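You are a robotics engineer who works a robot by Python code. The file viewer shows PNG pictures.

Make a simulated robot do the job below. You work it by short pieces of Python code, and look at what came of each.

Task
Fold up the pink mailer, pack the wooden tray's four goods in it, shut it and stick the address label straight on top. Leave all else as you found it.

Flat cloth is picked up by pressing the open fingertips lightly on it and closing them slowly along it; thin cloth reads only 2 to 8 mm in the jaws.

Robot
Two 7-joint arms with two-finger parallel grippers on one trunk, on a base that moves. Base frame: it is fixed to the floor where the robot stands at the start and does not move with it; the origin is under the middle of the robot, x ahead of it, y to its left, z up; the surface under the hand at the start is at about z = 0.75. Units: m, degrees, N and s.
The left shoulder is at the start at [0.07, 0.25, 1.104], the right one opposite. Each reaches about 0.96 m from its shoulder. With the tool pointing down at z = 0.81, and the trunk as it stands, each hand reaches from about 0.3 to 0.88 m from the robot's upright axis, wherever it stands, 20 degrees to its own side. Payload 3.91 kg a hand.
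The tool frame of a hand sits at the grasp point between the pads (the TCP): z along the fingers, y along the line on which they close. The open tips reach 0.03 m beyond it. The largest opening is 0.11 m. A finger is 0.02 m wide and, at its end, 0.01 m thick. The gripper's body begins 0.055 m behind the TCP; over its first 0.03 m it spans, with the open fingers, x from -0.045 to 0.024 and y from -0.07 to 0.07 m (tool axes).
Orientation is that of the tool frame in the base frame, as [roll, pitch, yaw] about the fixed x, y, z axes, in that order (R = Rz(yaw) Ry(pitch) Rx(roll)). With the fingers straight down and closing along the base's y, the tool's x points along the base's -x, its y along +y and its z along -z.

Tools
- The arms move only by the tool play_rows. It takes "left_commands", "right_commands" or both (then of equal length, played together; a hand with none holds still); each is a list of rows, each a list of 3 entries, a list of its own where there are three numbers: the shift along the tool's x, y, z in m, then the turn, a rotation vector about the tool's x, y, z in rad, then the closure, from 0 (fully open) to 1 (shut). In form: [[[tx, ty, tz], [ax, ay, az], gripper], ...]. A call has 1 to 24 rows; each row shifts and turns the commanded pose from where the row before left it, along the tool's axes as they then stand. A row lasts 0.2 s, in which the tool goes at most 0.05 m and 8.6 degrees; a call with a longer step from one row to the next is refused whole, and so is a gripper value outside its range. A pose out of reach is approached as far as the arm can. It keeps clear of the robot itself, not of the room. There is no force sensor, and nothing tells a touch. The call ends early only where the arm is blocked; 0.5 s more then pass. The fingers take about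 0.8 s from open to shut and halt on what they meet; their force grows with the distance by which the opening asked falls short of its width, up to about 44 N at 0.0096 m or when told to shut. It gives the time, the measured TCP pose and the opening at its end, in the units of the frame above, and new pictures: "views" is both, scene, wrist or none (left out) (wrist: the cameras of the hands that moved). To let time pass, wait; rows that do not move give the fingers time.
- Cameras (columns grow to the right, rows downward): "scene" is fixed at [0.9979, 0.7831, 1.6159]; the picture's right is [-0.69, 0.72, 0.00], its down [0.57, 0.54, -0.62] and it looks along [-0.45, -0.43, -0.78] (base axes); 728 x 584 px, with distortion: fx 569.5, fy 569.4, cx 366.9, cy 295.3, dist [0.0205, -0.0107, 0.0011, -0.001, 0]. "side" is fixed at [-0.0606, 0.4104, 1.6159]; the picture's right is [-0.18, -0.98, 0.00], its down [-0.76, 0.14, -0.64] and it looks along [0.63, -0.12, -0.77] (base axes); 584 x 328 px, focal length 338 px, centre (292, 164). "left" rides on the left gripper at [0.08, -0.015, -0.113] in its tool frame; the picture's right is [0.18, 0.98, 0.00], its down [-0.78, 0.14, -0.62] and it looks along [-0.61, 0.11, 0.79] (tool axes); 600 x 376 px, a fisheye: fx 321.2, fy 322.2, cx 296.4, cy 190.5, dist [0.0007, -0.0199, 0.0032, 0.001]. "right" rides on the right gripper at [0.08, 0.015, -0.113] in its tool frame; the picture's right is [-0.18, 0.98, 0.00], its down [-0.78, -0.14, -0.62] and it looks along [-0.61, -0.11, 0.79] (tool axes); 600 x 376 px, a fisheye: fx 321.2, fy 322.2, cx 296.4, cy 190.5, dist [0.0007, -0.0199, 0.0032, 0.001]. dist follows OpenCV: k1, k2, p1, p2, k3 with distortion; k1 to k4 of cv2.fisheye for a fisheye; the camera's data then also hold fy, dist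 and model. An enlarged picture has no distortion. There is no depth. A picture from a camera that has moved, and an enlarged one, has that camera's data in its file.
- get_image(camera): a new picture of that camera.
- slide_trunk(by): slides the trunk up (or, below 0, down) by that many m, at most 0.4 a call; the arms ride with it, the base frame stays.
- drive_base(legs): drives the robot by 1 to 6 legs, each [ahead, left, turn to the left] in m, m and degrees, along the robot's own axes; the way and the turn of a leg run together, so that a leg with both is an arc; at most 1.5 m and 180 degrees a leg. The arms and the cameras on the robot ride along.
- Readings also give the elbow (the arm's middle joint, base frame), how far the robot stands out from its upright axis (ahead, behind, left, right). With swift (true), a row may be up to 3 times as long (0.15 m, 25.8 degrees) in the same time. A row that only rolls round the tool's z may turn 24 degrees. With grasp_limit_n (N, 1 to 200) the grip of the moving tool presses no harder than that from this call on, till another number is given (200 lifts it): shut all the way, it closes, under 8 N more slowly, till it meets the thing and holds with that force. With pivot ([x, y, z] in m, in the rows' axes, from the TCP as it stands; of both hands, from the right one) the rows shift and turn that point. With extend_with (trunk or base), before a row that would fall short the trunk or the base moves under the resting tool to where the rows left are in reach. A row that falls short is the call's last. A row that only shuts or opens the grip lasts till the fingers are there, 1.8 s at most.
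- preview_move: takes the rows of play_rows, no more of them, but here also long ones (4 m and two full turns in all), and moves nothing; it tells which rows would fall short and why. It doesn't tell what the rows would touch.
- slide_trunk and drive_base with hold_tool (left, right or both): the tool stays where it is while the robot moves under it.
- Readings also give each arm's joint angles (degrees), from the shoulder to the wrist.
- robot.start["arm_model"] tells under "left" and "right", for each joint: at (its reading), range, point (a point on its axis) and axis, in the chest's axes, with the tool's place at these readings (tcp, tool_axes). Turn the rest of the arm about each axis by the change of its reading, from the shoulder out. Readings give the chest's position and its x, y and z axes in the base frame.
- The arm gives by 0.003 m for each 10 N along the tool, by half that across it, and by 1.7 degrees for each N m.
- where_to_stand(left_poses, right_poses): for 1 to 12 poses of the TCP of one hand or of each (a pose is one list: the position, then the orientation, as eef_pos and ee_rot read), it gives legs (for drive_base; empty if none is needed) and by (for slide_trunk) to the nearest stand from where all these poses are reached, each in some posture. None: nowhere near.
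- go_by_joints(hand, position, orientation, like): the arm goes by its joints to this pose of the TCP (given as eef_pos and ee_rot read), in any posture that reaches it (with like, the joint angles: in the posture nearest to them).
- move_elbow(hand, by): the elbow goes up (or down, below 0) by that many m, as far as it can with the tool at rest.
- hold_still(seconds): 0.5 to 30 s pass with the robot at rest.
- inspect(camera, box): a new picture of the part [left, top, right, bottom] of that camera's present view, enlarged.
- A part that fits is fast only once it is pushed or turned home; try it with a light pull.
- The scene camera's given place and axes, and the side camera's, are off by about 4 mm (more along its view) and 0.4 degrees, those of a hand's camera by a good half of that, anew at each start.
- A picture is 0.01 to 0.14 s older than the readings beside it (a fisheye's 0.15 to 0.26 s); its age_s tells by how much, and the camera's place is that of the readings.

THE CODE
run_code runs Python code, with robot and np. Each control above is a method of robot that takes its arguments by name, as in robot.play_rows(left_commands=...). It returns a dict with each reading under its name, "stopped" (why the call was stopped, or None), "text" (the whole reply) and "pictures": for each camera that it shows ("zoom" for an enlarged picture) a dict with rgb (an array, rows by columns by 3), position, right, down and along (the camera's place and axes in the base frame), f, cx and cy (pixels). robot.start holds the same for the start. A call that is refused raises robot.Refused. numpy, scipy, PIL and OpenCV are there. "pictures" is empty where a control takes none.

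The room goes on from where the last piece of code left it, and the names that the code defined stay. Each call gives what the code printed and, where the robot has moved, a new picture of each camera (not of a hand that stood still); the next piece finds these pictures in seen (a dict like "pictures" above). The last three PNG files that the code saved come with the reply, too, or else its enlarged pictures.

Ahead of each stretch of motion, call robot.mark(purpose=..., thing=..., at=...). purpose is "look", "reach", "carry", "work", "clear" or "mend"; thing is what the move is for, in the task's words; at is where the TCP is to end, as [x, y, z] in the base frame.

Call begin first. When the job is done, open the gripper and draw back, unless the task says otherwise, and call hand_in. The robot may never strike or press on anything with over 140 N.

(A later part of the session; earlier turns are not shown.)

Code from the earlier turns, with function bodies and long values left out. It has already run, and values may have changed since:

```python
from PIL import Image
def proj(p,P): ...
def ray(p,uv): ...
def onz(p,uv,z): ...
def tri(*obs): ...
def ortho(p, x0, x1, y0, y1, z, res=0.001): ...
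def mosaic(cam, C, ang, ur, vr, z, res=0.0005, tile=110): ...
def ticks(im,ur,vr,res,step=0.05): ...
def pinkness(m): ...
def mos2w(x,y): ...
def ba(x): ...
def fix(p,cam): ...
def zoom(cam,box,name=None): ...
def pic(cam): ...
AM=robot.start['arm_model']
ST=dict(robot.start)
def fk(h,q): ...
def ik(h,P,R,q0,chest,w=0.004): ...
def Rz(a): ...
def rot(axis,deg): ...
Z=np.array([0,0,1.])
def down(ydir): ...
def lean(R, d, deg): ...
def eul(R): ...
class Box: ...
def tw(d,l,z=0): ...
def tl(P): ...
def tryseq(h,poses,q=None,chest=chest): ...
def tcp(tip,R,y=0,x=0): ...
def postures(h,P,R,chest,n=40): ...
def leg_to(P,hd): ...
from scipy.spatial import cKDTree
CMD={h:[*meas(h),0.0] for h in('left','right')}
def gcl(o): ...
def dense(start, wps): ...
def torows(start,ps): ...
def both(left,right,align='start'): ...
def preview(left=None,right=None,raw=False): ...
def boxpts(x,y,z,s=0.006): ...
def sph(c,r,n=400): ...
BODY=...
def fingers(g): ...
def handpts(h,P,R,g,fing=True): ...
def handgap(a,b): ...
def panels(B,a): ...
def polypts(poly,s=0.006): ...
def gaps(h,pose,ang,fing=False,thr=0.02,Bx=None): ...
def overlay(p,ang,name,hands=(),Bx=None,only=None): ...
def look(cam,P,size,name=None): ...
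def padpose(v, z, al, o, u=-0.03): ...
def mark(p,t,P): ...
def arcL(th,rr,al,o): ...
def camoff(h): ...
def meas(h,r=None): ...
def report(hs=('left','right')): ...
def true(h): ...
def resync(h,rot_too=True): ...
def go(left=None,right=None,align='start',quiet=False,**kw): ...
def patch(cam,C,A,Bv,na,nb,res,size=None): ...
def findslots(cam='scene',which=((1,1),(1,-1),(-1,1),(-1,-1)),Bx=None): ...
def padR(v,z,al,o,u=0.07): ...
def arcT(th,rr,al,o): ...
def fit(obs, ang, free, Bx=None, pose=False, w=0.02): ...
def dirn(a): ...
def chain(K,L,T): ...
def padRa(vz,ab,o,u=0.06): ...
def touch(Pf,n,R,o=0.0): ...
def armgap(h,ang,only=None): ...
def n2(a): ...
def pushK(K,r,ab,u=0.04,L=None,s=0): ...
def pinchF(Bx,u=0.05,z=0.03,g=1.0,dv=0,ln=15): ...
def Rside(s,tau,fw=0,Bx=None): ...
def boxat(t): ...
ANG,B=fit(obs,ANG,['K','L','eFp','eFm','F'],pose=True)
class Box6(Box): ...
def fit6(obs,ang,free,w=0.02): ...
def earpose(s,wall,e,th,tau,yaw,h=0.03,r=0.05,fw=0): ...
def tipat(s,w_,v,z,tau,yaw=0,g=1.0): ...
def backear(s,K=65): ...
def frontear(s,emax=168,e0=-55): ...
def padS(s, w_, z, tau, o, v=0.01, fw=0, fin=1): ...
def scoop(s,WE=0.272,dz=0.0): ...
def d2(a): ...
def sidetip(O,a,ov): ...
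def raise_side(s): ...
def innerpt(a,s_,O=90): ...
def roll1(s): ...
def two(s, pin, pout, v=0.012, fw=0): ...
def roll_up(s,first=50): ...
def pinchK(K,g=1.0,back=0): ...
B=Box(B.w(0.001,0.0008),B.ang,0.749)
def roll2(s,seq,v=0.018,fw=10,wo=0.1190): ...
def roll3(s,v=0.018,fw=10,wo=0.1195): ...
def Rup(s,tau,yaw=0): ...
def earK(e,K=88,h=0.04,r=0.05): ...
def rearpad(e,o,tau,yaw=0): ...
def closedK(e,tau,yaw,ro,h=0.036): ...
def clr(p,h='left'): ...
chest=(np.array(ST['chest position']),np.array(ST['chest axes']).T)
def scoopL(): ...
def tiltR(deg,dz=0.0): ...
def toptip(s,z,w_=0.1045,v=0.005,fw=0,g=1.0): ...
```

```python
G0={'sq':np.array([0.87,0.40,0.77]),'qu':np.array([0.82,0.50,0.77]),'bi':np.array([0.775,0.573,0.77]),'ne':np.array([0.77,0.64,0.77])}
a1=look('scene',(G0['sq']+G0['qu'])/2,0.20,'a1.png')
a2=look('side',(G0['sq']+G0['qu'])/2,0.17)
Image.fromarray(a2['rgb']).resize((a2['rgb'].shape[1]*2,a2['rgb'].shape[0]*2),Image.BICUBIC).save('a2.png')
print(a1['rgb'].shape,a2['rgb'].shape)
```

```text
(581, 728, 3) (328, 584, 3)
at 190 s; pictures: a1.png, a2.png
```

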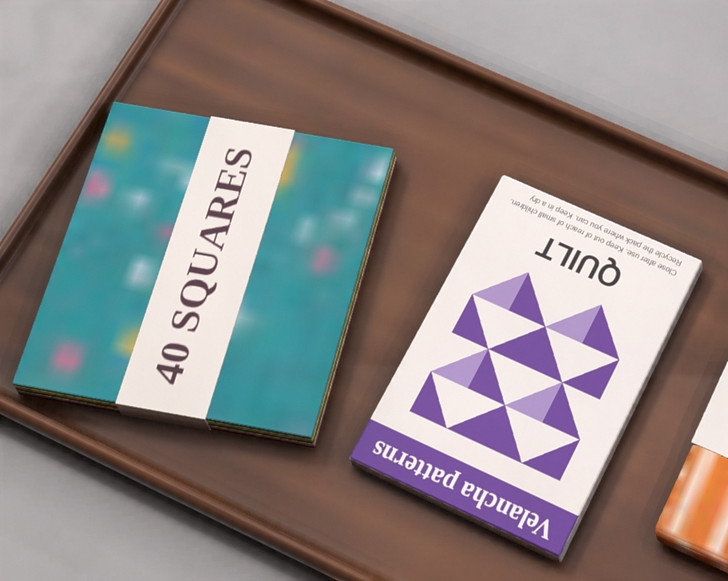

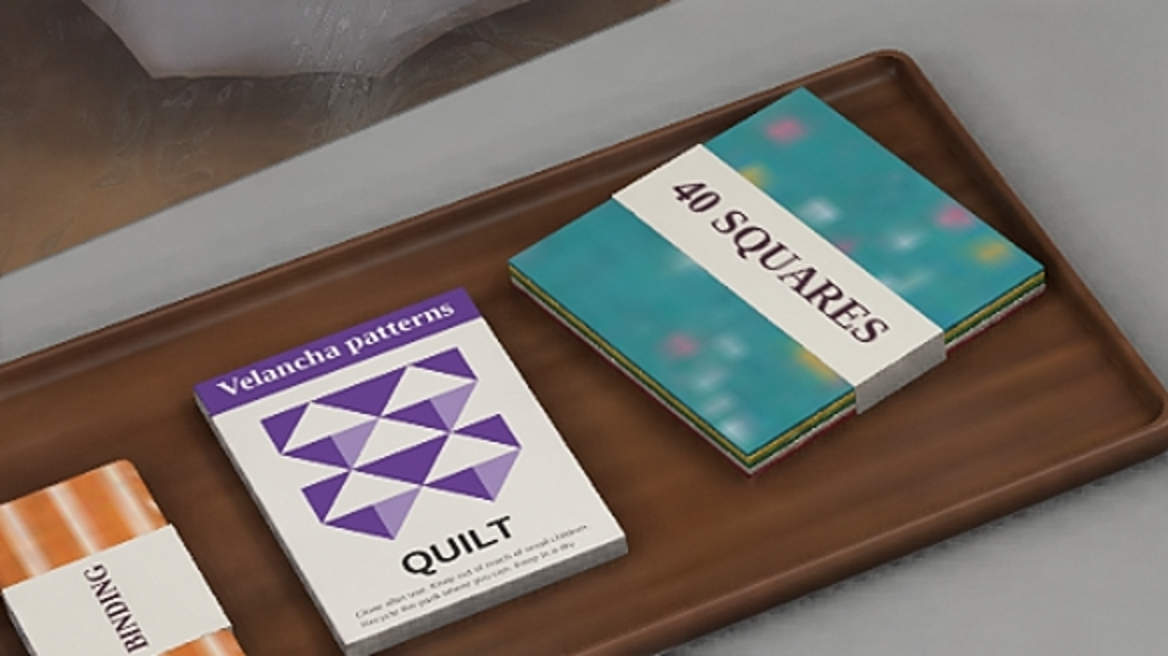

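```python
def T2(pa,pb,pairs,sc=2):
    out=[]
    for a,b in pairs:
        X,e=tri((pa,a),(pb,(np.array(b)+0.5)/sc-0.5)); out.append(X); print(X.round(4),tl(X).round(4),np.round(e,4))
    return np.array(out)
print('sq'); SQ=T2(a1,a2,[((113,101),(1044,266)),((393,148),(748,455)),((313,437),(509,260)),((13,384),(804,86))])
print('qu'); QU=T2(a1,a2,[((503,175),(626,537)),((701,260),(345,645)),((559,556),(193,385)),((351,457),(464,287))])
for Q in(SQ,QU): print([round(float(np.linalg.norm(Q[i]-Q[(i+1)%4])),4) for i in range(4)])
print('bottom sq', onz(a2,(750/2,476/2),0.753),'bottom qu',onz(a2,(627/2,555/2),0.753))
# heights: bottom corner under the top corner
def height(p,top,uvb):
    zs=np.linspace(top[2]-0.04,top[2],401); P=np.tile(top,(401,1)); P[:,2]=zs; q=proj(p,P); i=np.argmin(np.linalg.norm(q-np.array(uvb),axis=1)); return zs[i],top[2]-zs[i]
print(height(a2,SQ[1],(750/2,476/2)),height(a2,QU[0],(627/2,555/2)))
b1=look('scene',(G0['bi']+G0['ne'])/2,0.16,'a1.png')
b2=look('side',(G0['bi']+G0['ne'])/2,0.15)
Image.fromarray(b2['rgb']).resize((b2['rgb'].shape[1]*2,b2['rgb'].shape[0]*2),Image.BICUBIC).save('a2.png')
```

```text
sq
[0.8584 0.331  0.7616] [ 0.5873 -0.05    0.7616] [0. 0.]
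[0.8034 0.4143 0.7612] [0.5712 0.0486 0.7612] [0.0001 0.0001]
[0.8865 0.4695 0.7614] [0.6697 0.0648 0.7614] [0.0005 0.0005]
[0.9419 0.3857 0.7609] [ 0.6858 -0.0343  0.7609] [0.0005 0.0005]
qu
[0.7834 0.4474 0.7579] [0.5666 0.087  0.7579] [0.0001 0.0001]
[0.7587 0.518  0.7586] [0.573  0.1615 0.7586] [0.0002 0.0002]
[0.8575 0.5527 0.7586] [0.6773 0.1526 0.7586] [0.0002 0.0002]
[0.8819 0.482  0.7582] [0.6706 0.0782 0.7582] [0.0004 0.0004]
[0.0999, 0.0998, 0.1004, 0.0998]
[0.0748, 0.1047, 0.0748, 0.1044]
bottom sq [0.8039 0.4145 0.753 ] bottom qu [0.7818 0.4477 0.753 ]
(np.float64(0.7535311247117623), np.float64(0.00770000000000004)) (np.float64(0.751382897036053), np.float64(0.00649999999999995))
at 190 s; pictures: a1.png, a2.png
```

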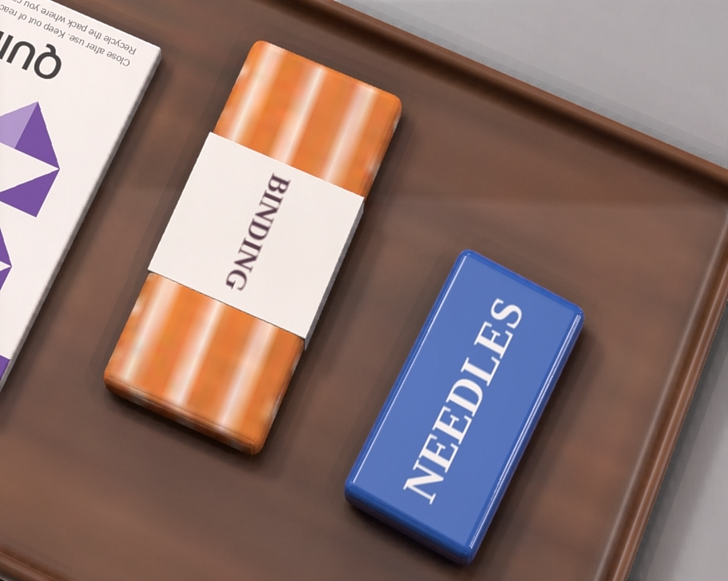

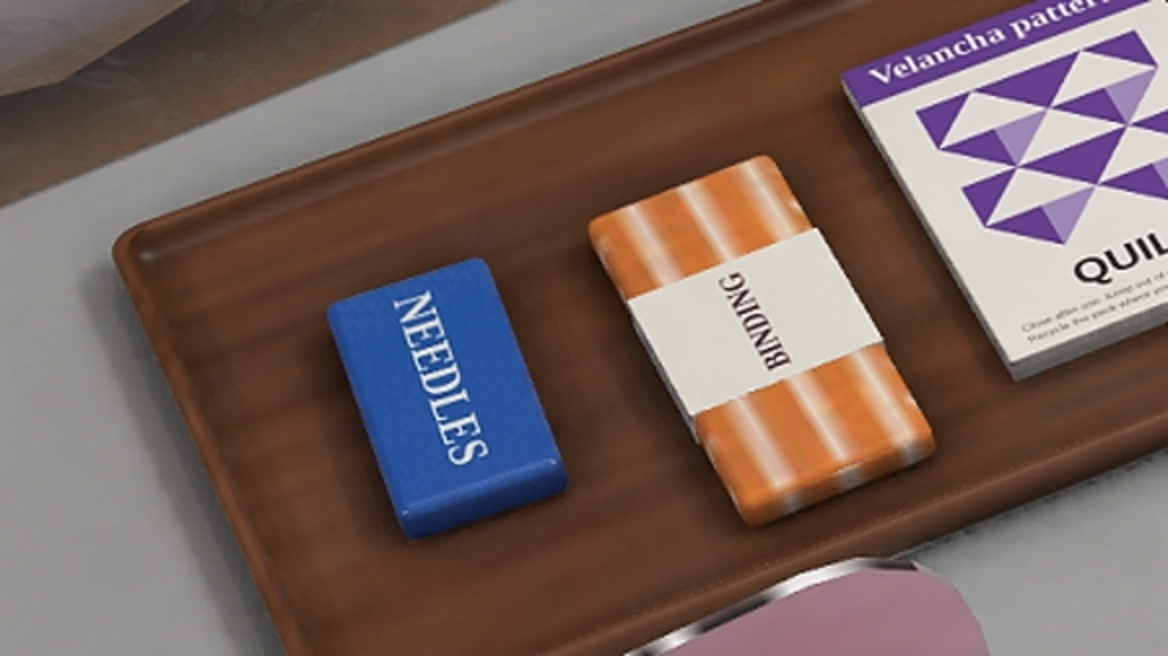

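```python
print('band'); BB=T2(b1,b2,[((210,132),(883,341)),((364,198),(692,414)),((306,339),(627,299)),((148,270),(818,228))])
print('ne'); NE=T2(b1,b2,[((465,248),(563,459)),((585,309),(400,513)),((470,558),(326,305)),((344,490),(483,255))])
zb=BB[:,2].mean()
BI=np.array([onz(b1,uv,zb-0.002) for uv in[(254,36),(407,96),(258,455),(100,383)]]); print([tl(p).round(4) for p in BI])
for Q in(BB,NE,BI): print([round(float(np.linalg.norm(Q[i]-Q[(i+1)%4])),4) for i in range(4)])
print(height(b2,NE[1],(408/2,541/2)),height(b2,BB[1],(698/2,444/2)))
t1=look('scene',tw(0.62,0.12,0.76),0.42,'a1.png')
t2=look('side',tw(0.62,0.12,0.76),0.32)
Image.fromarray(t2['rgb']).resize((t2['rgb'].shape[1]*2,t2['rgb'].shape[0]*2),Image.BICUBIC).save('a2.png')
```

```text
band
[0.7673 0.5451 0.7616] [0.5919 0.1827 0.7616] [0.0001 0.0001]
[0.7524 0.5868 0.7621] [0.5954 0.2268 0.7621] [0.0004 0.0004]
[0.7898 0.6006 0.7622] [0.6352 0.2241 0.7622] [0.0004 0.0004]
[0.8049 0.5586 0.7615] [0.6317 0.1796 0.7615] [0.0003 0.0003]
ne
[0.7442 0.6146 0.7621] [0.5993 0.2555 0.7621] [0.0007 0.0007]
[0.7347 0.6481 0.7625] [0.6044 0.29   0.7625] [0.0002 0.0002]
[0.8008 0.6662 0.7617] [0.6721 0.2794 0.7617] [0.0003 0.0003]
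[0.8103 0.6325 0.7613] [0.667  0.2448 0.7613] [0.0005 0.0005]
[array([0.562 , 0.1848, 0.7599]), array([0.5644, 0.2294, 0.7599]), array([0.6657, 0.222 , 0.7599]), array([0.6623, 0.1781, 0.7599])]
[0.0443, 0.0398, 0.0447, 0.04]
[0.0348, 0.0685, 0.035, 0.0685]
[0.0446, 0.1016, 0.0441, 0.1005]
(np.float64(0.7535109140730687), np.float64(0.009000000000000008)) (np.float64(0.7526240340669104), np.float64(0.009499999999999953))
at 190 s; pictures: a1.png, a2.png
```

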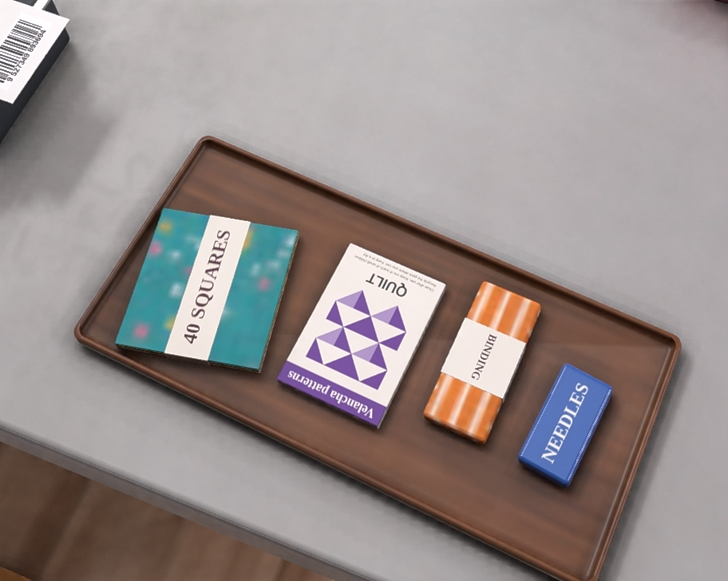

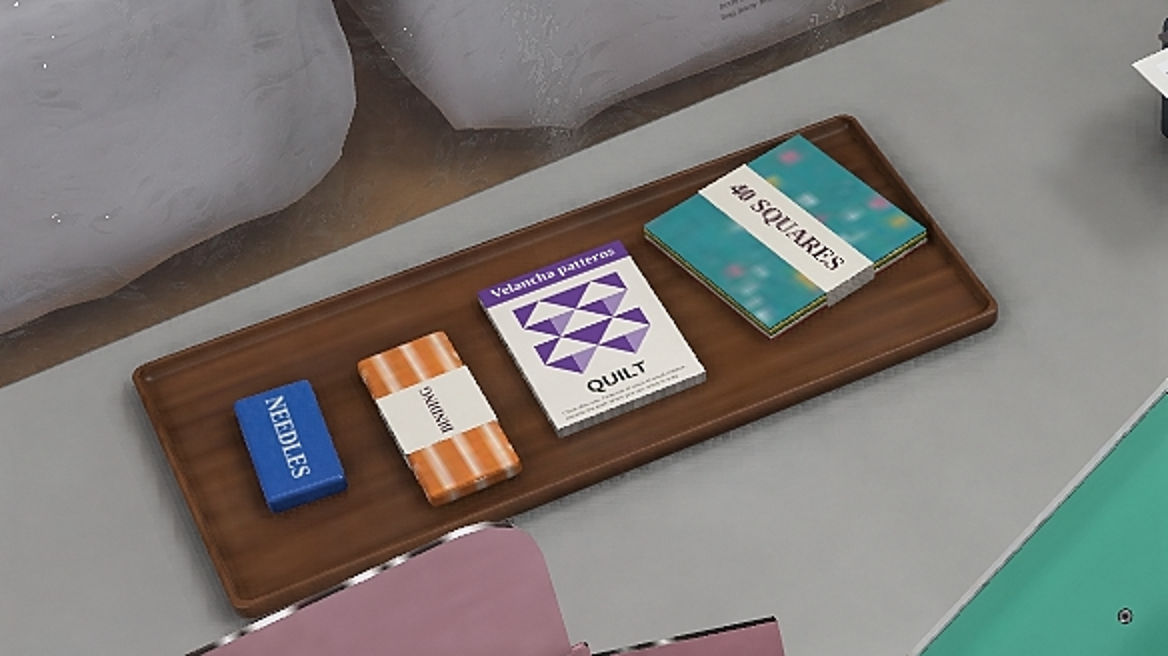

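```python
TR=T2(t1,t2,[((206,139),(993,306)),((679,340),(243,610)),((77,336),(847,118))])
im=mosaic('scene',tw(0.62,0.12),24.2-90,(-0.25,0.22),(-0.12,0.12),0.7605,res=0.0004)
# right = -l , up = +d
imp=Image.fromarray(im); from PIL import ImageDraw
dr=ImageDraw.Draw(imp)
def px(d,l): return ((-(l-0.12)+0.25)/0.0004,(0.12-(d-0.62))/0.0004)
for l in np.arange(-0.08,0.37,0.02): x,_=px(0,l); dr.line([x,0,x,8],fill='yellow'); dr.text((x-10,9),'%.2f'%l,fill='yellow')
for d in np.arange(0.52,0.74,0.02): _,y=px(d,0); dr.line([0,y,8,y],fill='yellow'); dr.text((10,y-5),'%.2f'%d,fill='yellow')
for Q in(SQ,QU,NE,BI): dr.line([px(*tl(p)[:2]) for p in list(Q)+[Q[0]]],fill='red')
imp.save('a1.png')
```

```text
[0.8014 0.3072 0.7585] [ 0.5255 -0.0483  0.7585] [0.0008 0.0008]
[0.6777 0.6593 0.7562] [0.557  0.3236 0.7562] [0.0003 0.0003]
[0.9562 0.3601 0.7556] [ 0.6884 -0.0636  0.7556] [0.0005 0.0005]
at 190 s; pictures: a1.png
```

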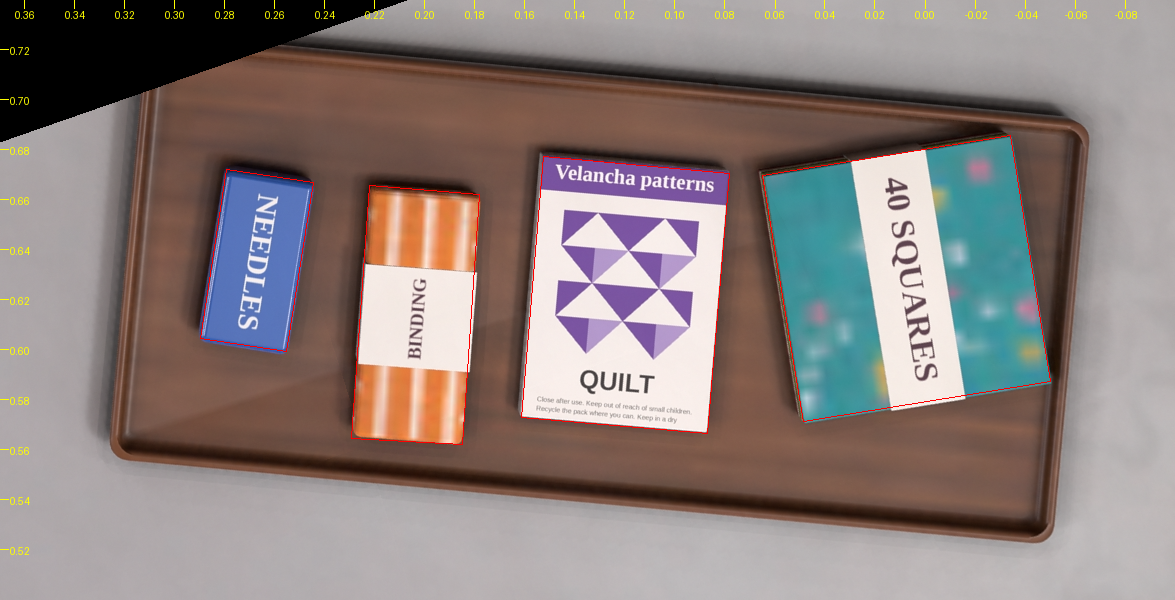

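```python
ANG.update(Op=90,Sp=90,Ip=90,eKp=90,eFp=90)
for h in('left','right'):
    print(h,AM[h]['range']); 
p,r,pts,_=fk('right',np.array(ST['right_joint angles'])); print(np.round(pts,3),p)
print(chest)
print({h:(BODY[h].min(0).round(3),BODY[h].max(0).round(3),len(BODY[h])) for h in BODY})
Bq=BODY['right']
for z0 in np.arange(-0.055,-0.25,-0.015):
    m=(Bq[:,2]<=z0+1e-6)&(Bq[:,2]>z0-0.015)
    if m.any(): print(round(z0,3),Bq[m].min(0)[:2].round(3),Bq[m].max(0)[:2].round(3))
print(robot.start['stands out'] if 'stands out' in robot.start else robot.start.keys())
print(tl(B.w(0,0,0)),B.ang)
```

```text
left [[-66.0, 170.0], [-23.0, 147.0], [-147.0, 147.0], [2.0, 144.0], [-164.0, 164.0], [-115.0, 115.0], [-172.0, 172.0]]
right [[-66.0, 170.0], [-23.0, 147.0], [-147.0, 147.0], [2.0, 144.0], [-164.0, 164.0], [-115.0, 115.0], [-172.0, 172.0]]
[[ 0.067 -0.177  0.   ]
 [ 0.067 -0.252  0.   ]
 [ 0.172 -0.302  0.027]
 [ 0.428 -0.404  0.081]
 [ 0.446 -0.304  0.017]
 [ 0.441 -0.092 -0.119]
 [ 0.45  -0.092 -0.173]] [ 0.4744 -0.0917 -0.3058]
(array([-0.1111,  0.3282,  1.104 ]), array([[ 0.9166, -0.3998,  0.0023],
       [ 0.3998,  0.9166,  0.0017],
       [-0.0028, -0.0006,  1.    ]]))
{'left': (array([-0.06, -0.07, -0.25]), array([ 0.112,  0.07 , -0.055]), 2562), 'right': (array([-0.06, -0.07, -0.25]), array([ 0.112,  0.07 , -0.055]), 2562)}
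-0.055 [-0.047 -0.07 ] [0.024 0.07 ]
-0.07 [-0.047 -0.07 ] [0.03 0.07]
-0.085 [-0.047 -0.068] [0.095 0.068]
-0.1 [-0.047 -0.068] [0.11  0.068]
-0.115 [-0.044 -0.068] [0.112 0.068]
-0.13 [-0.044 -0.044] [0.108 0.044]
-0.145 [-0.051 -0.051] [0.09  0.049]
-0.16 [-0.057 -0.056] [0.057 0.057]
-0.175 [-0.059 -0.06 ] [0.06 0.06]
-0.19 [-0.06 -0.06] [0.059 0.06 ]
-0.205 [-0.057 -0.057] [0.057 0.057]
-0.22 [-0.05  -0.049] [0.05  0.051]
-0.235 [-0.035 -0.039] [0.038 0.037]
[0.547, 0.29, 0.721, 0.336]
[0.1965 0.3638 0.749 ] 113.13240675462092
at 190 s; pictures: none, as the robot has not moved
```

```python
def chest_at(d,l,dz=0,hd=23.7):
    P=tw(d,l,1.104+dz); return (P+Rz(hd)@np.array([0.003,0,0]),Rz(hd))
def gframe(Q):  # corners: near-right, near-left, far-left, far-right
    C=Q.mean(0); a=((Q[1]-Q[0])+(Q[2]-Q[3]))/2; b=((Q[3]-Q[0])+(Q[2]-Q[1]))/2; a[2]=0; b[2]=0
    w,ln=np.linalg.norm(a),np.linalg.norm(b); a/=w; b/=ln; y=a+np.cross(Z,b); y/=np.linalg.norm(y)
    return dict(C=C,left=y,fwd=np.cross(y,Z),w=w,ln=ln)
GD={'sq':gframe(SQ),'qu':gframe(QU),'bi':gframe(BI),'ne':gframe(NE)}
for k,g in GD.items(): print(k,tl(g['C']).round(4),round(np.degrees(np.arctan2(g['fwd'][1],g['fwd'][0]))-24.2,1),round(g['w'],4),round(g['ln'],4))
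def Rg(left,ln=15): return lean(down(-left),-np.cross(left,Z),ln)   # camera on the far side, body leaning toward the robot
def armclear(pts,ang,Bx=None,only=('L','T','Dp','Dm')):
    fa=np.linspace(pts[3],pts[5],30); ua=np.linspace(pts[1],pts[3],30); pn=panels(Bx or B,ang); Q=np.vstack([polypts(pn[n]) for n in only]); t=cKDTree(Q)
    return round(float(min(t.query(fa)[0].min()-0.055,t.query(ua)[0].min()-0.07))*1000)
def seq(h,poses,ch,q=None,ang=None,names=None):
    q=np.array(ST[h+'_joint angles']) if q is None else np.array(q,float)
    for i,ps in enumerate(poses):
        P,R=ps[:2]; q,e,ea,pts=ik(h,P,R,q,ch); print(' ',names[i] if names else i,h,np.round(q),'err %.3f %.1f'%(e,ea),'elbow',tl(pts[3]).round(2),'clear',armclear(pts,ang or ANG))
    return q
for st in[(-0.22,0.25),(-0.22,0.20),(-0.20,0.20),(-0.24,0.22)]:
    print(st); ch=chest_at(*st); poses=[]; nm=[]
    Rb=Rg(B.U)
    for k in('sq','qu','bi','ne'):
        g=GD[k]; R=Rg(g['left']); poses+=[(tcp(np.r_[g['C'][:2],0.756],R),R)]; nm+=[k]
    poses+=[(tcp(tw(0.3,0.05,0.86),Rb),Rb),(tcp(B.w(-0.2,0.03,0.11),Rb),Rb),(tcp(B.w(0,0,0.11),Rb),Rb),(tcp(B.w(0.04,0,0.006),Rb),Rb)]; nm+=['via','via2','above','in']
    seq('right',poses,ch,names=nm)
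```

```text
sq [0.6285 0.0073 0.7613] 9.2 0.1002 0.0998
qu [0.6219 0.1198 0.7583] -5.0 0.0748 0.1045
bi [0.6136 0.2036 0.7599] -3.9 0.0444 0.101
ne [0.6357 0.2674 0.7619] -8.7 0.0349 0.0685
(-0.22, 0.25)
  sq right [  83.   18. -103.   40.  -86.   61.   13.] err 0.000 0.0 elbow [ 0.23 -0.11  1.06] clear 230
  qu right [  83.    7. -102.   38.  -94.   65.   38.] err 0.000 0.0 elbow [ 0.24 -0.04  1.05] clear 149
  bi right [ 81.  -2. -99.  31. -97.  67.  40.] err 0.000 0.0 elbow [0.24 0.03 1.04] clear 91
  ne right [ 79. -18. -95.   6. -98.  64.  35.] err 0.014 3.3 elbow [0.22 0.14 1.03] clear 28
  via right [  91.   49.  -97.  124. -107.   81.   77.] err 0.000 0.0 elbow [ 0.12 -0.3   1.11] clear 140
  via2 right [  95.   30. -102.  139. -108.   86.  111.] err 0.000 0.0 elbow [ 0.2  -0.19  1.13] clear 154
  above right [  96.   -1. -100.  111. -102.   84.  113.] err 0.000 0.0 elbow [0.25 0.02 1.15] clear 74
  in right [  84.   -7. -106.  101. -113.   82.  113.] err 0.000 0.0 elbow [0.24 0.06 1.06] clear 43
(-0.22, 0.2)
  sq right [  83.   14. -103.   39.  -87.   62.   17.] err 0.000 0.0 elbow [ 0.24 -0.13  1.06] clear 241
  qu right [  82.    1. -101.   32.  -94.   66.   39.] err 0.000 0.0 elbow [ 0.24 -0.04  1.05] clear 150
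  bi right [ 80. -12. -97.  17. -97.  67.  36.] err 0.000 0.0 elbow [0.23 0.05 1.04] clear 75
  ne right [ 79. -21. -96.   6. -99.  62.  39.] err 0.025 5.9 elbow [0.21 0.11 1.03] clear 32
  via right [  94.   42. -100.  122. -106.   80.   83.] err 0.000 0.0 elbow [ 0.16 -0.31  1.12] clear 140
  via2 right [  97.   20. -102.  134. -106.   85.  116.] err 0.000 0.0 elbow [ 0.23 -0.18  1.15] clear 154
  above right [  96.   -7.  -99.  103. -101.   84.  112.] err 0.000 0.0 elbow [0.24 0.02 1.14] clear 75
  in right [  81.  -13. -104.   93. -113.   84.  110.] err 0.000 0.0 elbow [0.23 0.05 1.04] clear 49
(-0.2, 0.2)
  sq right [  85.   18. -105.   48.  -88.   61.   22.] err 0.000 0.0 elbow [ 0.25 -0.16  1.06] clear 257
  qu right [  83.    5. -102.   42.  -96.   65.   45.] err 0.000 0.0 elbow [ 0.26 -0.07  1.05] clear 171
  bi right [ 81.  -5. -99.  33. -99.  68.  45.] err 0.000 0.0 elbow [ 0.26 -0.    1.04] clear 109
  ne right [  79.  -22.  -95.    6. -100.   65.   40.] err 0.014 3.5 elbow [0.23 0.11 1.03] clear 37
  via right [  93.   42.  -99.  125. -107.   82.   85.] err 0.000 0.0 elbow [ 0.17 -0.31  1.12] clear 140
  via2 right [  97.   19. -102.  136. -106.   86.  119.] err 0.000 0.0 elbow [ 0.25 -0.17  1.15] clear 154
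  above right [  96.   -8.  -99.  105. -100.   85.  115.] err 0.000 0.0 elbow [0.26 0.02 1.14] clear 69
  in right [  81.  -14. -104.   95. -114.   85.  113.] err 0.000 0.0 elbow [0.25 0.06 1.04] clear 40
(-0.24, 0.22)
  sq right [  82.   10. -101.   27.  -85.   63.    8.] err 0.000 0.0 elbow [ 0.22 -0.09  1.05] clear 213
  qu right [ 81.  -3. -99.  19. -92.  65.  29.] err 0.000 0.0 elbow [0.22 0.01 1.04] clear 117
  bi right [ 79. -15. -96.   7. -95.  65.  28.] err 0.005 1.2 elbow [0.2  0.09 1.03] clear 48
  ne right [ 79. -19. -97.   6. -97.  60.  37.] err 0.031 7.3 elbow [0.19 0.12 1.03] clear 26
  via right [  94.   44. -100.  119. -106.   79.   78.] err 0.000 0.0 elbow [ 0.13 -0.3   1.12] clear 140
  via2 right [  96.   25. -102.  133. -106.   84.  110.] err 0.000 0.0 elbow [ 0.2  -0.19  1.14] clear 154
  above right [  96.   -4. -100.  104. -101.   83.  110.] err 0.000 0.0 elbow [0.22 0.01 1.14] clear 80
  in right [  83.  -10. -105.   94. -113.   82.  109.] err 0.000 0.0 elbow [0.22 0.05 1.05] clear 56
at 190 s; pictures: none, as the robot has not moved
```

```python
for st in[(-0.26,0.24,0,23.7+18),(-0.26,0.22,0,23.7+25),(-0.25,0.22,0,23.7+20)]:
    print(st); ch=chest_at(*st); poses=[]; nm=[]
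    Rb=Rg(B.U)
    for k in('sq','qu','bi','ne'):
        g=GD[k]; R=Rg(g['left']); poses+=[(tcp(np.r_[g['C'][:2],0.756],R),R)]; nm+=[k]
    poses+=[(tcp(tw(0.3,0.05,0.86),Rb),Rb),(tcp(B.w(-0.2,0.03,0.11),Rb),Rb),(tcp(B.w(0,0,0.11),Rb),Rb),(tcp(B.w(0.04,0,0.006),Rb),Rb)]; nm+=['via','via2','above','in']
    seq('right',poses,ch,names=nm)
ps=[list(map(float,np.r_[P,eul(R)])) for P,R in poses]
print(robot.where_to_stand(right_poses=ps)['text'])
c1=look('scene',tw(0.25,-0.40,0.88),0.40,'a1.png')
c2=look('scene',B.w(0,-0.08,0.16),0.30,'a2.png'); overlay(c2,ANG,'a2.png',only=('K','L','T','Dp','Dm'))
```

```text
(-0.26, 0.24, 0, 41.7)
  sq right [  86.   44. -106.   54.  -86.   58.   20.] err 0.000 0.0 elbow [ 0.25 -0.14  1.08] clear 250
  qu right [  84.   34. -103.   54.  -95.   64.   46.] err 0.000 0.0 elbow [ 0.27 -0.08  1.07] clear 175
  bi right [  83.   26. -100.   51.  -99.   66.   50.] err 0.000 0.0 elbow [ 0.28 -0.02  1.06] clear 127
  ne right [ 81.  12. -97.  30. -98.  68.  48.] err 0.000 0.0 elbow [0.27 0.08 1.04] clear 70
  via right [  88.   73.  -94.  130. -109.   83.   77.] err 0.000 0.0 elbow [ 0.12 -0.3   1.1 ] clear 140
  via2 right [  91.   50.  -99.  144. -108.   91.  113.] err 0.005 1.3 elbow [ 0.23 -0.18  1.11] clear 146
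  above right [  95.   19. -101.  118. -103.   87.  119.] err 0.000 0.0 elbow [0.28 0.03 1.14] clear 61
  in right [  86.   12. -108.  109. -113.   81.  120.] err 0.000 0.0 elbow [0.28 0.08 1.07] clear 23
(-0.26, 0.22, 0, 48.7)
  sq right [  87.   55. -109.   63.  -88.   57.   25.] err 0.000 0.0 elbow [ 0.26 -0.17  1.09] clear 263
  qu right [  85.   44. -104.   63.  -97.   63.   52.] err 0.000 0.0 elbow [ 0.29 -0.1   1.07] clear 190
  bi right [  83.   36. -100.   59. -100.   66.   56.] err 0.000 0.0 elbow [ 0.3  -0.04  1.06] clear 145
  ne right [  82.   24.  -97.   43. -100.   69.   56.] err 0.000 0.0 elbow [0.3  0.04 1.05] clear 103
  via right [  87.   81.  -93.  134. -109.   83.   80.] err 0.000 0.0 elbow [ 0.14 -0.3   1.1 ] clear 140
  via2 right [  87.   54.  -94.  144. -106.   95.  116.] err 0.016 4.2 elbow [ 0.27 -0.16  1.09] clear 126
  above right [  94.   24. -100.  121. -103.   89.  123.] err 0.000 0.0 elbow [0.31 0.04 1.13] clear 50
  in right [  86.   17. -107.  111. -114.   83.  124.] err 0.000 0.0 elbow [0.3  0.09 1.07] clear 10
(-0.25, 0.22, 0, 43.7)
  sq right [  87.   48. -108.   60.  -88.   58.   25.] err 0.000 0.0 elbow [ 0.26 -0.17  1.08] clear 263
  qu right [  85.   37. -104.   59.  -97.   64.   51.] err 0.000 0.0 elbow [ 0.29 -0.1   1.07] clear 188
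  bi right [  83.   29. -100.   55. -100.   67.   54.] err 0.000 0.0 elbow [ 0.3  -0.04  1.06] clear 141
  ne right [  82.   15.  -97.   37. -100.   69.   53.] err 0.000 0.0 elbow [0.29 0.05 1.04] clear 91
  via right [  89.   74.  -95.  133. -109.   84.   81.] err 0.000 0.0 elbow [ 0.15 -0.31  1.1 ] clear 140
  via2 right [  91.   47.  -99.  144. -107.   92.  118.] err 0.008 2.1 elbow [ 0.26 -0.16  1.11] clear 140
  above right [  96.   18. -101.  118. -102.   87.  122.] err 0.000 0.0 elbow [0.3  0.04 1.14] clear 56
  in right [  86.   11. -108.  108. -112.   82.  122.] err 0.000 0.0 elbow [0.29 0.08 1.07] clear 15
legs: [[0.6, 0.525, 0.0]]
by: 0.0
at 190 s; pictures: scene, side, a1.png, a2.png
```

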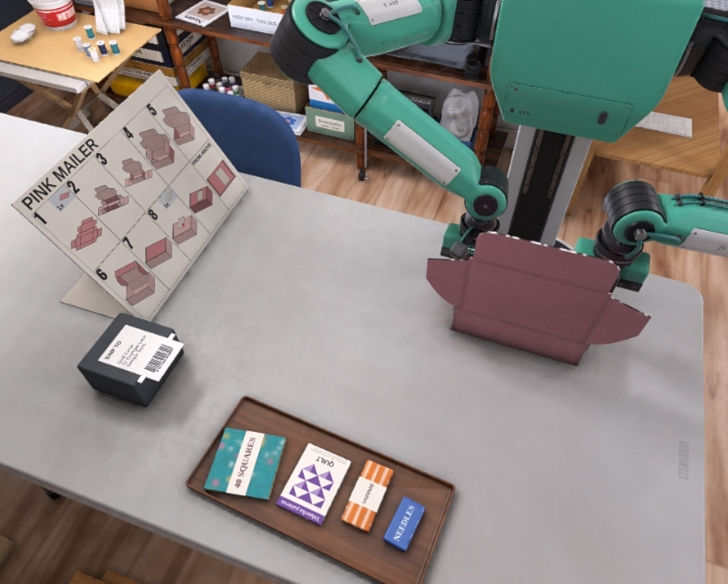

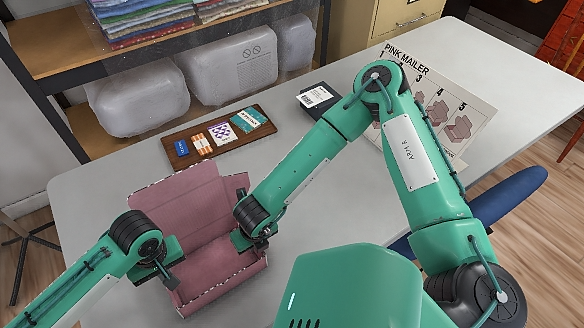

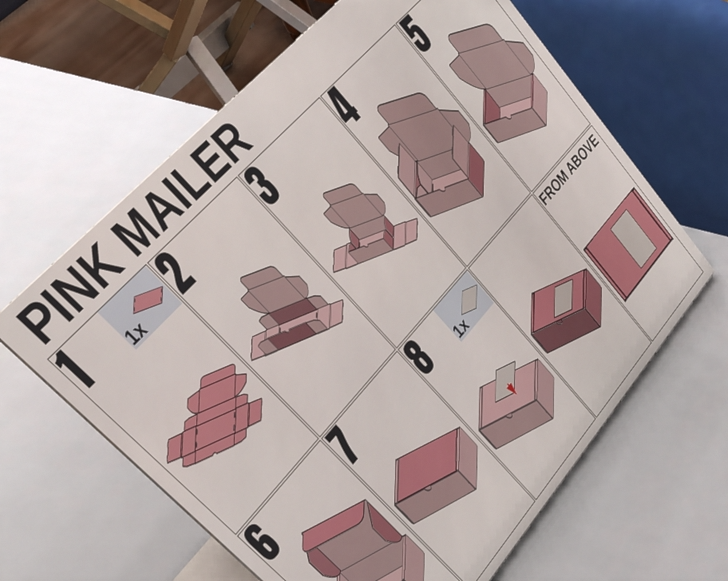

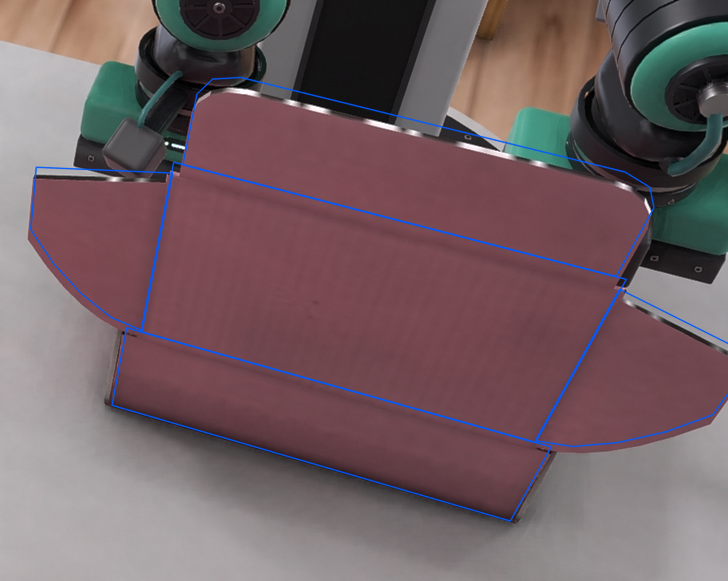

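```python
A2,B2=fit([(c2,'Dm',5,(35,179)),(c2,'Dm',4,(28,240)),(c2,'L',3,(168,172)),(c2,'L',2,(626,289)),(c2,'T',(3,4),(400,127)),(c2,'T',(4,5),(400,127))][:4]+[(c2,'T',(4,5),(400,127))],ANG,['L','T','Dm'])
ANG.update(L=A2['L'])
LAM=12
def gpose(k,z,off=0.012,side=0.0):
    g=GD[k]; R=Rg(g['left'],LAM); return tcp(np.r_[(g['C']-off*g['fwd']+side*g['left'])[:2],z],R),R
Rb=Rg(B.U,LAM)
def bpose(u,v,z): return tcp(B.w(u,v,z),Rb),Rb
for st in[(-0.26,0.26,0,23.7+15),(-0.26,0.27,0,23.7+18),(-0.255,0.26,0,23.7+16)]:
    print(st); ch=chest_at(*st)
    poses=[gpose(k,0.755) for k in('sq','qu','bi','ne')]+[gpose('ne',0.83),(tcp(tw(0.42,0.07,0.86),Rb),Rb),(tcp(tw(0.27,0.07,0.86),Rb),Rb),bpose(-0.2,0.02,0.11),bpose(0,0.01,0.11),bpose(0,0.005,0.005),bpose(0.03,0.005,0.02)]
    seq('right',poses,ch)
for u,v,z,o in[(0,0.005,0.0045,0.085),(0,0.005,0.011,0.11),(0.028,0.005,0.019,0.055),(0,0.005,0.11,0.1),(-0.15,0.015,0.11,0.1)]:
    print(u,v,z,gaps('right',bpose(u,v,z)+(gcl(o),),ANG,fing=True,thr=0.03))
```

```text
{'L': np.float64(-4.4), 'T': np.float64(2.4), 'Dm': np.float64(-3.0)} pose [] rms px 1.5
(-0.26, 0.26, 0, 38.7)
  0 right [  85.   41. -105.   50.  -84.   62.   15.] err 0.000 0.0 elbow [ 0.24 -0.13  1.07] clear 238
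  1 right [  84.   31. -102.   51.  -93.   66.   42.] err 0.000 0.0 elbow [ 0.26 -0.06  1.06] clear 163
  2 right [ 83.  23. -99.  48. -96.  68.  46.] err 0.000 0.0 elbow [ 0.27 -0.01  1.05] clear 115
  3 right [ 81.   8. -96.  25. -96.  70.  43.] err 0.000 0.0 elbow [0.26 0.1  1.04] clear 55
  4 right [ 87.  11. -95.  32. -96.  76.  46.] err 0.000 0.0 elbow [0.27 0.08 1.08] clear 94
  5 right [  91.   59.  -96.  104. -101.   79.   62.] err 0.000 0.0 elbow [ 0.17 -0.24  1.11] clear 147
  6 right [  91.   69.  -97.  131. -105.   83.   78.] err 0.000 0.0 elbow [ 0.12 -0.28  1.1 ] clear 135
  7 right [  93.   52. -100.  142. -106.   87.  106.] err 0.000 0.0 elbow [ 0.2  -0.2   1.12] clear 144
  8 right [  96.   19. -101.  119. -100.   85.  116.] err 0.000 0.0 elbow [0.27 0.02 1.14] clear 73
  9 right [  86.   18. -108.  114. -113.   80.  117.] err 0.000 0.0 elbow [0.27 0.03 1.07] clear 46
  10 right [  87.   14. -106.  111. -110.   81.  117.] err 0.000 0.0 elbow [0.27 0.06 1.08] clear 38
(-0.26, 0.27, 0, 41.7)
  0 right [  86.   47. -106.   54.  -85.   61.   16.] err 0.000 0.0 elbow [ 0.24 -0.13  1.08] clear 241
  1 right [  84.   37. -103.   56.  -93.   65.   44.] err 0.000 0.0 elbow [ 0.26 -0.07  1.07] clear 168
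  2 right [  83.   30. -100.   54.  -96.   68.   48.] err 0.000 0.0 elbow [ 0.27 -0.02  1.06] clear 122
  3 right [ 81.  17. -97.  36. -97.  70.  48.] err 0.000 0.0 elbow [0.28 0.07 1.05] clear 74
  4 right [ 87.  19. -96.  42. -96.  76.  50.] err 0.000 0.0 elbow [0.28 0.06 1.08] clear 110
  5 right [  91.   65.  -95.  107. -102.   80.   61.] err 0.000 0.0 elbow [ 0.16 -0.23  1.1 ] clear 147
  6 right [  90.   76.  -95.  133. -105.   83.   77.] err 0.000 0.0 elbow [ 0.11 -0.28  1.1 ] clear 135
  7 right [  91.   58.  -98.  144. -106.   89.  105.] err 0.003 0.8 elbow [ 0.2 -0.2  1.1] clear 139
  8 right [  95.   24. -100.  122. -101.   86.  118.] err 0.000 0.0 elbow [0.28 0.03 1.13] clear 68
  9 right [  85.   23. -107.  118. -114.   81.  119.] err 0.000 0.0 elbow [0.28 0.03 1.07] clear 41
  10 right [  87.   19. -106.  115. -111.   82.  118.] err 0.000 0.0 elbow [0.28 0.06 1.08] clear 31
(-0.255, 0.26, 0, 39.7)
  0 right [  85.   43. -106.   54.  -85.   62.   17.] err 0.000 0.0 elbow [ 0.24 -0.13  1.08] clear 243
  1 right [  84.   34. -103.   54.  -93.   66.   44.] err 0.000 0.0 elbow [ 0.26 -0.07  1.07] clear 169
  2 right [  83.   26. -100.   52.  -96.   68.   48.] err 0.000 0.0 elbow [ 0.27 -0.02  1.06] clear 122
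  3 right [ 81.  12. -97.  32. -96.  70.  47.] err 0.000 0.0 elbow [0.27 0.08 1.04] clear 69
  4 right [ 87.  15. -95.  38. -96.  76.  49.] err 0.000 0.0 elbow [0.28 0.06 1.08] clear 106
  5 right [  91.   61.  -96.  106. -101.   80.   62.] err 0.000 0.0 elbow [ 0.17 -0.24  1.11] clear 147
  6 right [  91.   71.  -96.  133. -105.   83.   79.] err 0.000 0.0 elbow [ 0.12 -0.28  1.1 ] clear 135
  7 right [  93.   53. -100.  143. -106.   88.  108.] err 0.000 0.0 elbow [ 0.21 -0.19  1.11] clear 144
  8 right [  96.   19. -101.  120. -100.   85.  118.] err 0.000 0.0 elbow [0.28 0.03 1.14] clear 70
  9 right [  86.   18. -108.  116. -113.   80.  119.] err 0.000 0.0 elbow [0.28 0.03 1.07] clear 42
  10 right [  87.   14. -106.  112. -110.   81.  118.] err 0.000 0.0 elbow [0.28 0.06 1.08] clear 33
0 0.005 0.0045 {'base': 3, 'F': 10, 'L': 14}
0 0.005 0.011 {'base': 8, 'F': 15, 'L': 15}
0.028 0.005 0.019 {'base': 16, 'F': 22, 'L': 15, 'eFp': 27, 'Op': 25, 'Ip': 21}
0 0.005 0.11 {'T': 26}
-0.15 0.015 0.11 {}
at 190 s; pictures: none, as the robot has not moved
```

```python
Rr=CMD['right'][1]; Rl=CMD['left'][1]
def rtip(u,v,z,g,*a): return (tcp(B.w(u,v,z),Rr),Rr,g)+a
def ltip(u,v,z,g,*a): return (tcp(B.w(u,v,z),Rl),Rl,g)+a
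for w in[rtip(-0.1145,0.012,0.05,gcl(0.022)),rtip(-0.1145,0.012,0.09,gcl(0.022)),rtip(-0.1075,0.008,0.072,1.0)]:
    print(gaps('right',w,ANG,thr=0.015))
mark('work','press the right side wall top down',rtip(-0.1075,0.008,0.072,1)[0])
go(left=[ltip(0.1045,0.005,0.10,1.0,0.02),ltip(0.19,0.035,0.18,0.85,0.025)],
   right=[(None,None,gcl(0.022),0.045,8,2),rtip(-0.1145,0.012,0.091,gcl(0.022),0.025),rtip(-0.1075,0.008,0.089,1.0,0.02,8,2),rtip(-0.1075,0.008,0.0725,1.0,0.006)])
r1=look('side',B.w(0,0,0.05),0.22); Image.fromarray(r1['rgb']).resize((1168,656),Image.BICUBIC).save('a1.png')
```

```text
{}
{}
{}
left tip(box) [187.5  33.  180.3] err [-2.4 -2.   0.3] read-cam [-0.6  0.1  0.3] rot err [ 0.1  0.1 -0.1] open 0.0164 q [  81.   51.  -72.  124.   91. -102.   72.]
right tip(box) [-107.6    6.5   80.1] err [-0.1 -1.5  7.6] read-cam [ 0.   0.2 -0.1] rot err [-0.1  0.1 -0.2] open 0.0002 q [ 110.   26. -123.  120.  -97.   61.   94.]
at 193 s; pictures: scene, right, left, side, a1.png
```

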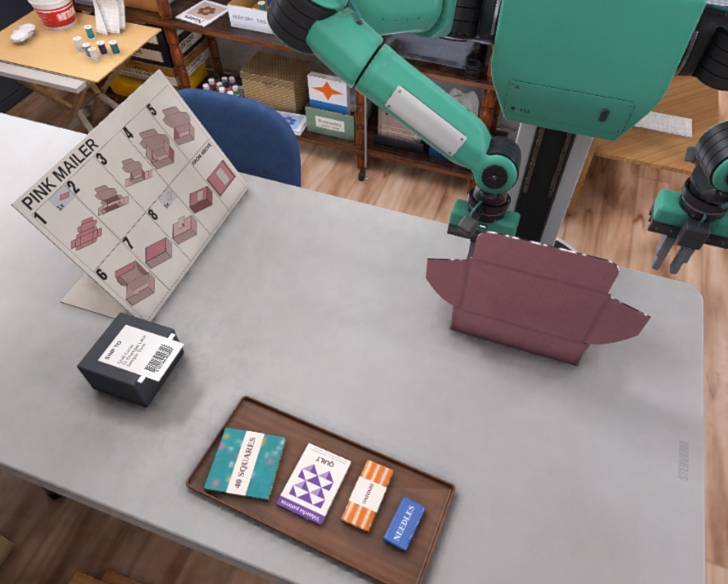

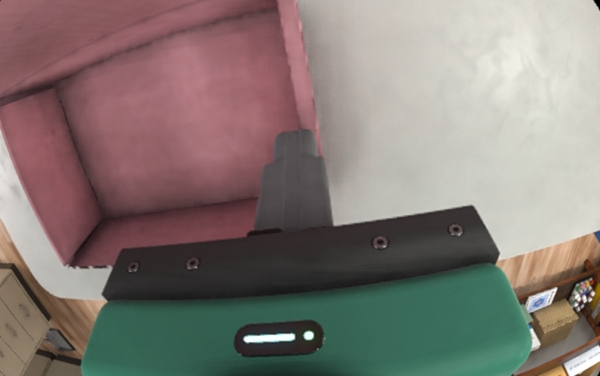

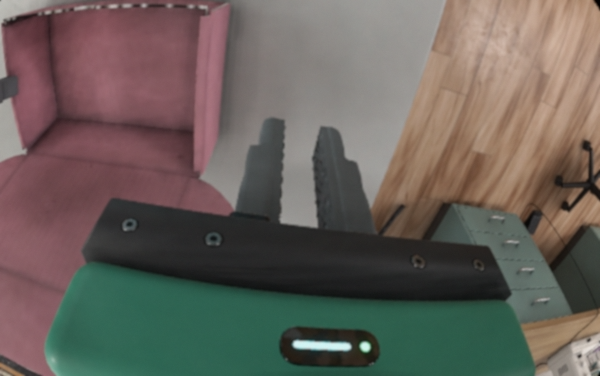

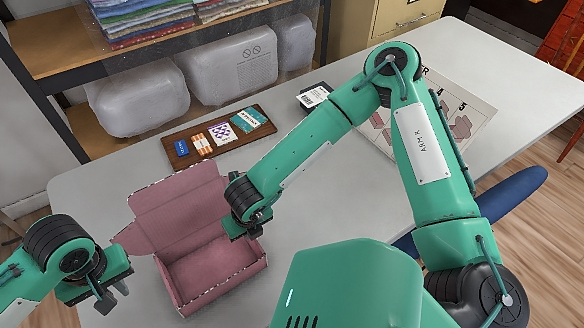

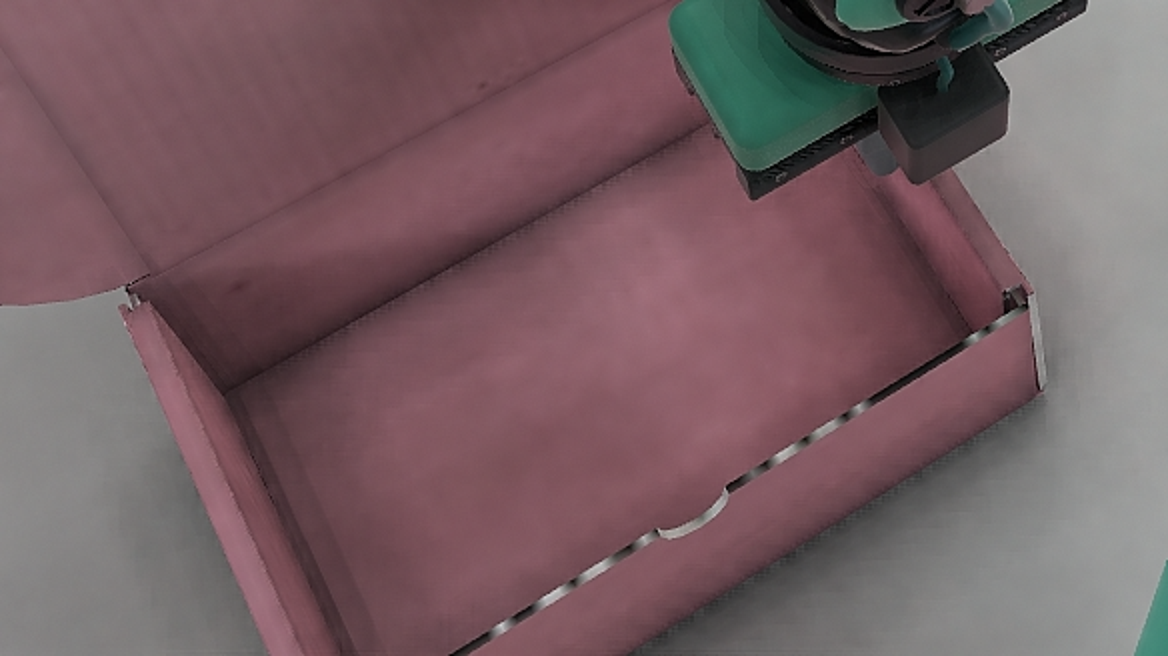

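```python
HD=23.7+16; ST1=tw(-0.26,0.26)
x0,y0,h0=ST['robot x, y, heading']
def before_drive(P,R,S=ST1,hd=HD):
    x0,y0,h0=ST['robot x, y, heading']; Rd=Rz(h0-hd); return Rd@(P-S)+np.array([x0,y0,0]),Rd@R
Pq,Rq=gpose('qu',0.88); Pq=Pq+tw(-0.16,-0.02)-tw(0,0)
Pb,Rb0=before_drive(Pq,Rq); print(tl(Pb),tl(Pq))
wp=[rtip(-0.1075,0.008,0.10,1.0,0.03),(tcp(B.w(-0.24,0.02,0.13),Rr),Rr,0.8),(Pb,Rb0,gcl(0.088))]
for w in dense(CMD['right'],wp): 
    g=gaps('right',w,ANG,fing=True,thr=0.02)
    if g: print(B.l(w[0]).round(3),g)
preview(right=wp)
print(leg_to(ST1,HD))
```

```text
[ 0.3304 -0.0008  0.9093] [0.4437 0.1014 0.9093]
[-0.108  0.013  0.13 ] {'Om': 20, 'Im': 20}
right 10 rows: every row is in reach
[0.030905410294031453, -0.09075824450070236, 16.000000000000004]
at 193 s; pictures: scene, side
```

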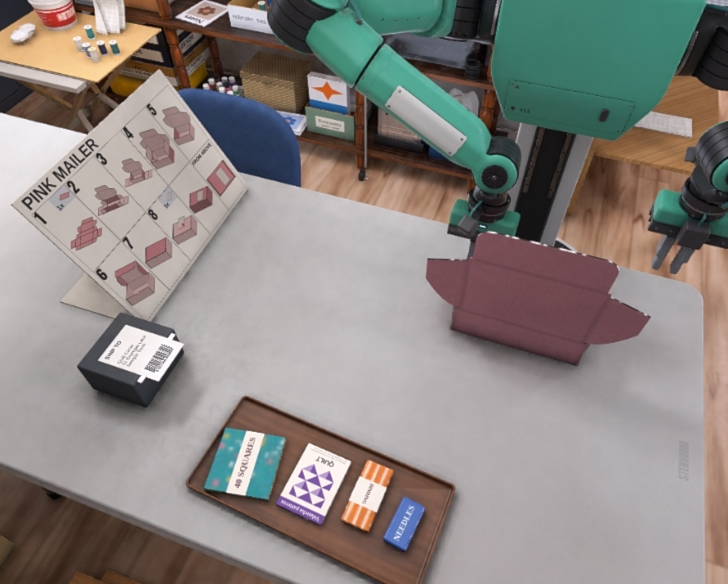

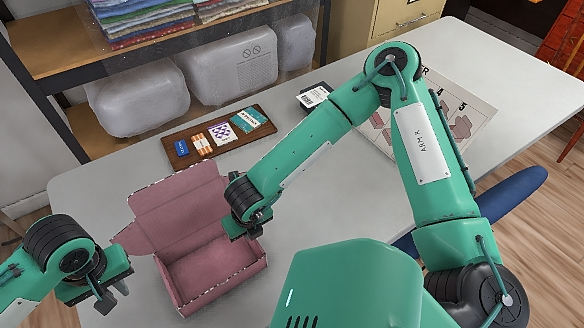

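```python
ps,pd=pic('scene'),pic('side')
CARD=T2(ps,pd,[((12,207),(385,40)),((160,70),(498,110))],sc=1)
mark('reach','quilt pattern pack in the wooden tray',Pq)
go(right=wp)
print(tl(np.array(ST['right_elbow'])))
r=robot.drive_base(legs=[leg_to(ST1,HD)]); ST.update(r); print(r['stopped'],ST['robot x, y, heading'],tl(np.r_[ST['robot x, y, heading'][:2],0]))
resync('left'); resync('right'); report(); print(tl(np.array(ST['right_elbow'])),tl(CMD['right'][0]))
```

```text
[ 0.8962 -0.0789  1.0101] [ 0.4537 -0.4393  1.0101] [0.0012 0.0012]
[ 0.5105 -0.2503  1.0118] [ 0.0317 -0.4375  1.0118] [0.0004 0.0004]
right tip(box) [-361.8 -148.1  131.2] err [ 2.4 -1.6  0.2] read-cam [-0.   0.4  0.5] rot err [ 0.1 -0.  -0.3] open 0.0881 q [ 114.   50. -125.   99.  -88.   67.   66.]
[ 0.0134 -0.2062  1.2059]
None [-0.0412, 0.2685, 39.8] [-0.2589  0.2618  0.    ]
left tip(box) [223.2  66.3 181. ] err [0. 0. 0.] read-cam [-1.5 -0.6 -0.1] rot err [0. 0. 0.] open 0.0164 q [  82.   51.  -73.  124.   92. -102.   72.]
right tip(box) [-255.1 -259.3  131.6] err [0. 0. 0.] read-cam [-0.3  0.7  0.1] rot err [0. 0. 0.] open 0.0881 q [ 114.   50. -125.   99.  -88.   67.   66.]
[ 0.1999 -0.1811  1.2048] [0.4448 0.1045 0.9099]
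at 198 s; pictures: scene, right, left, side
```

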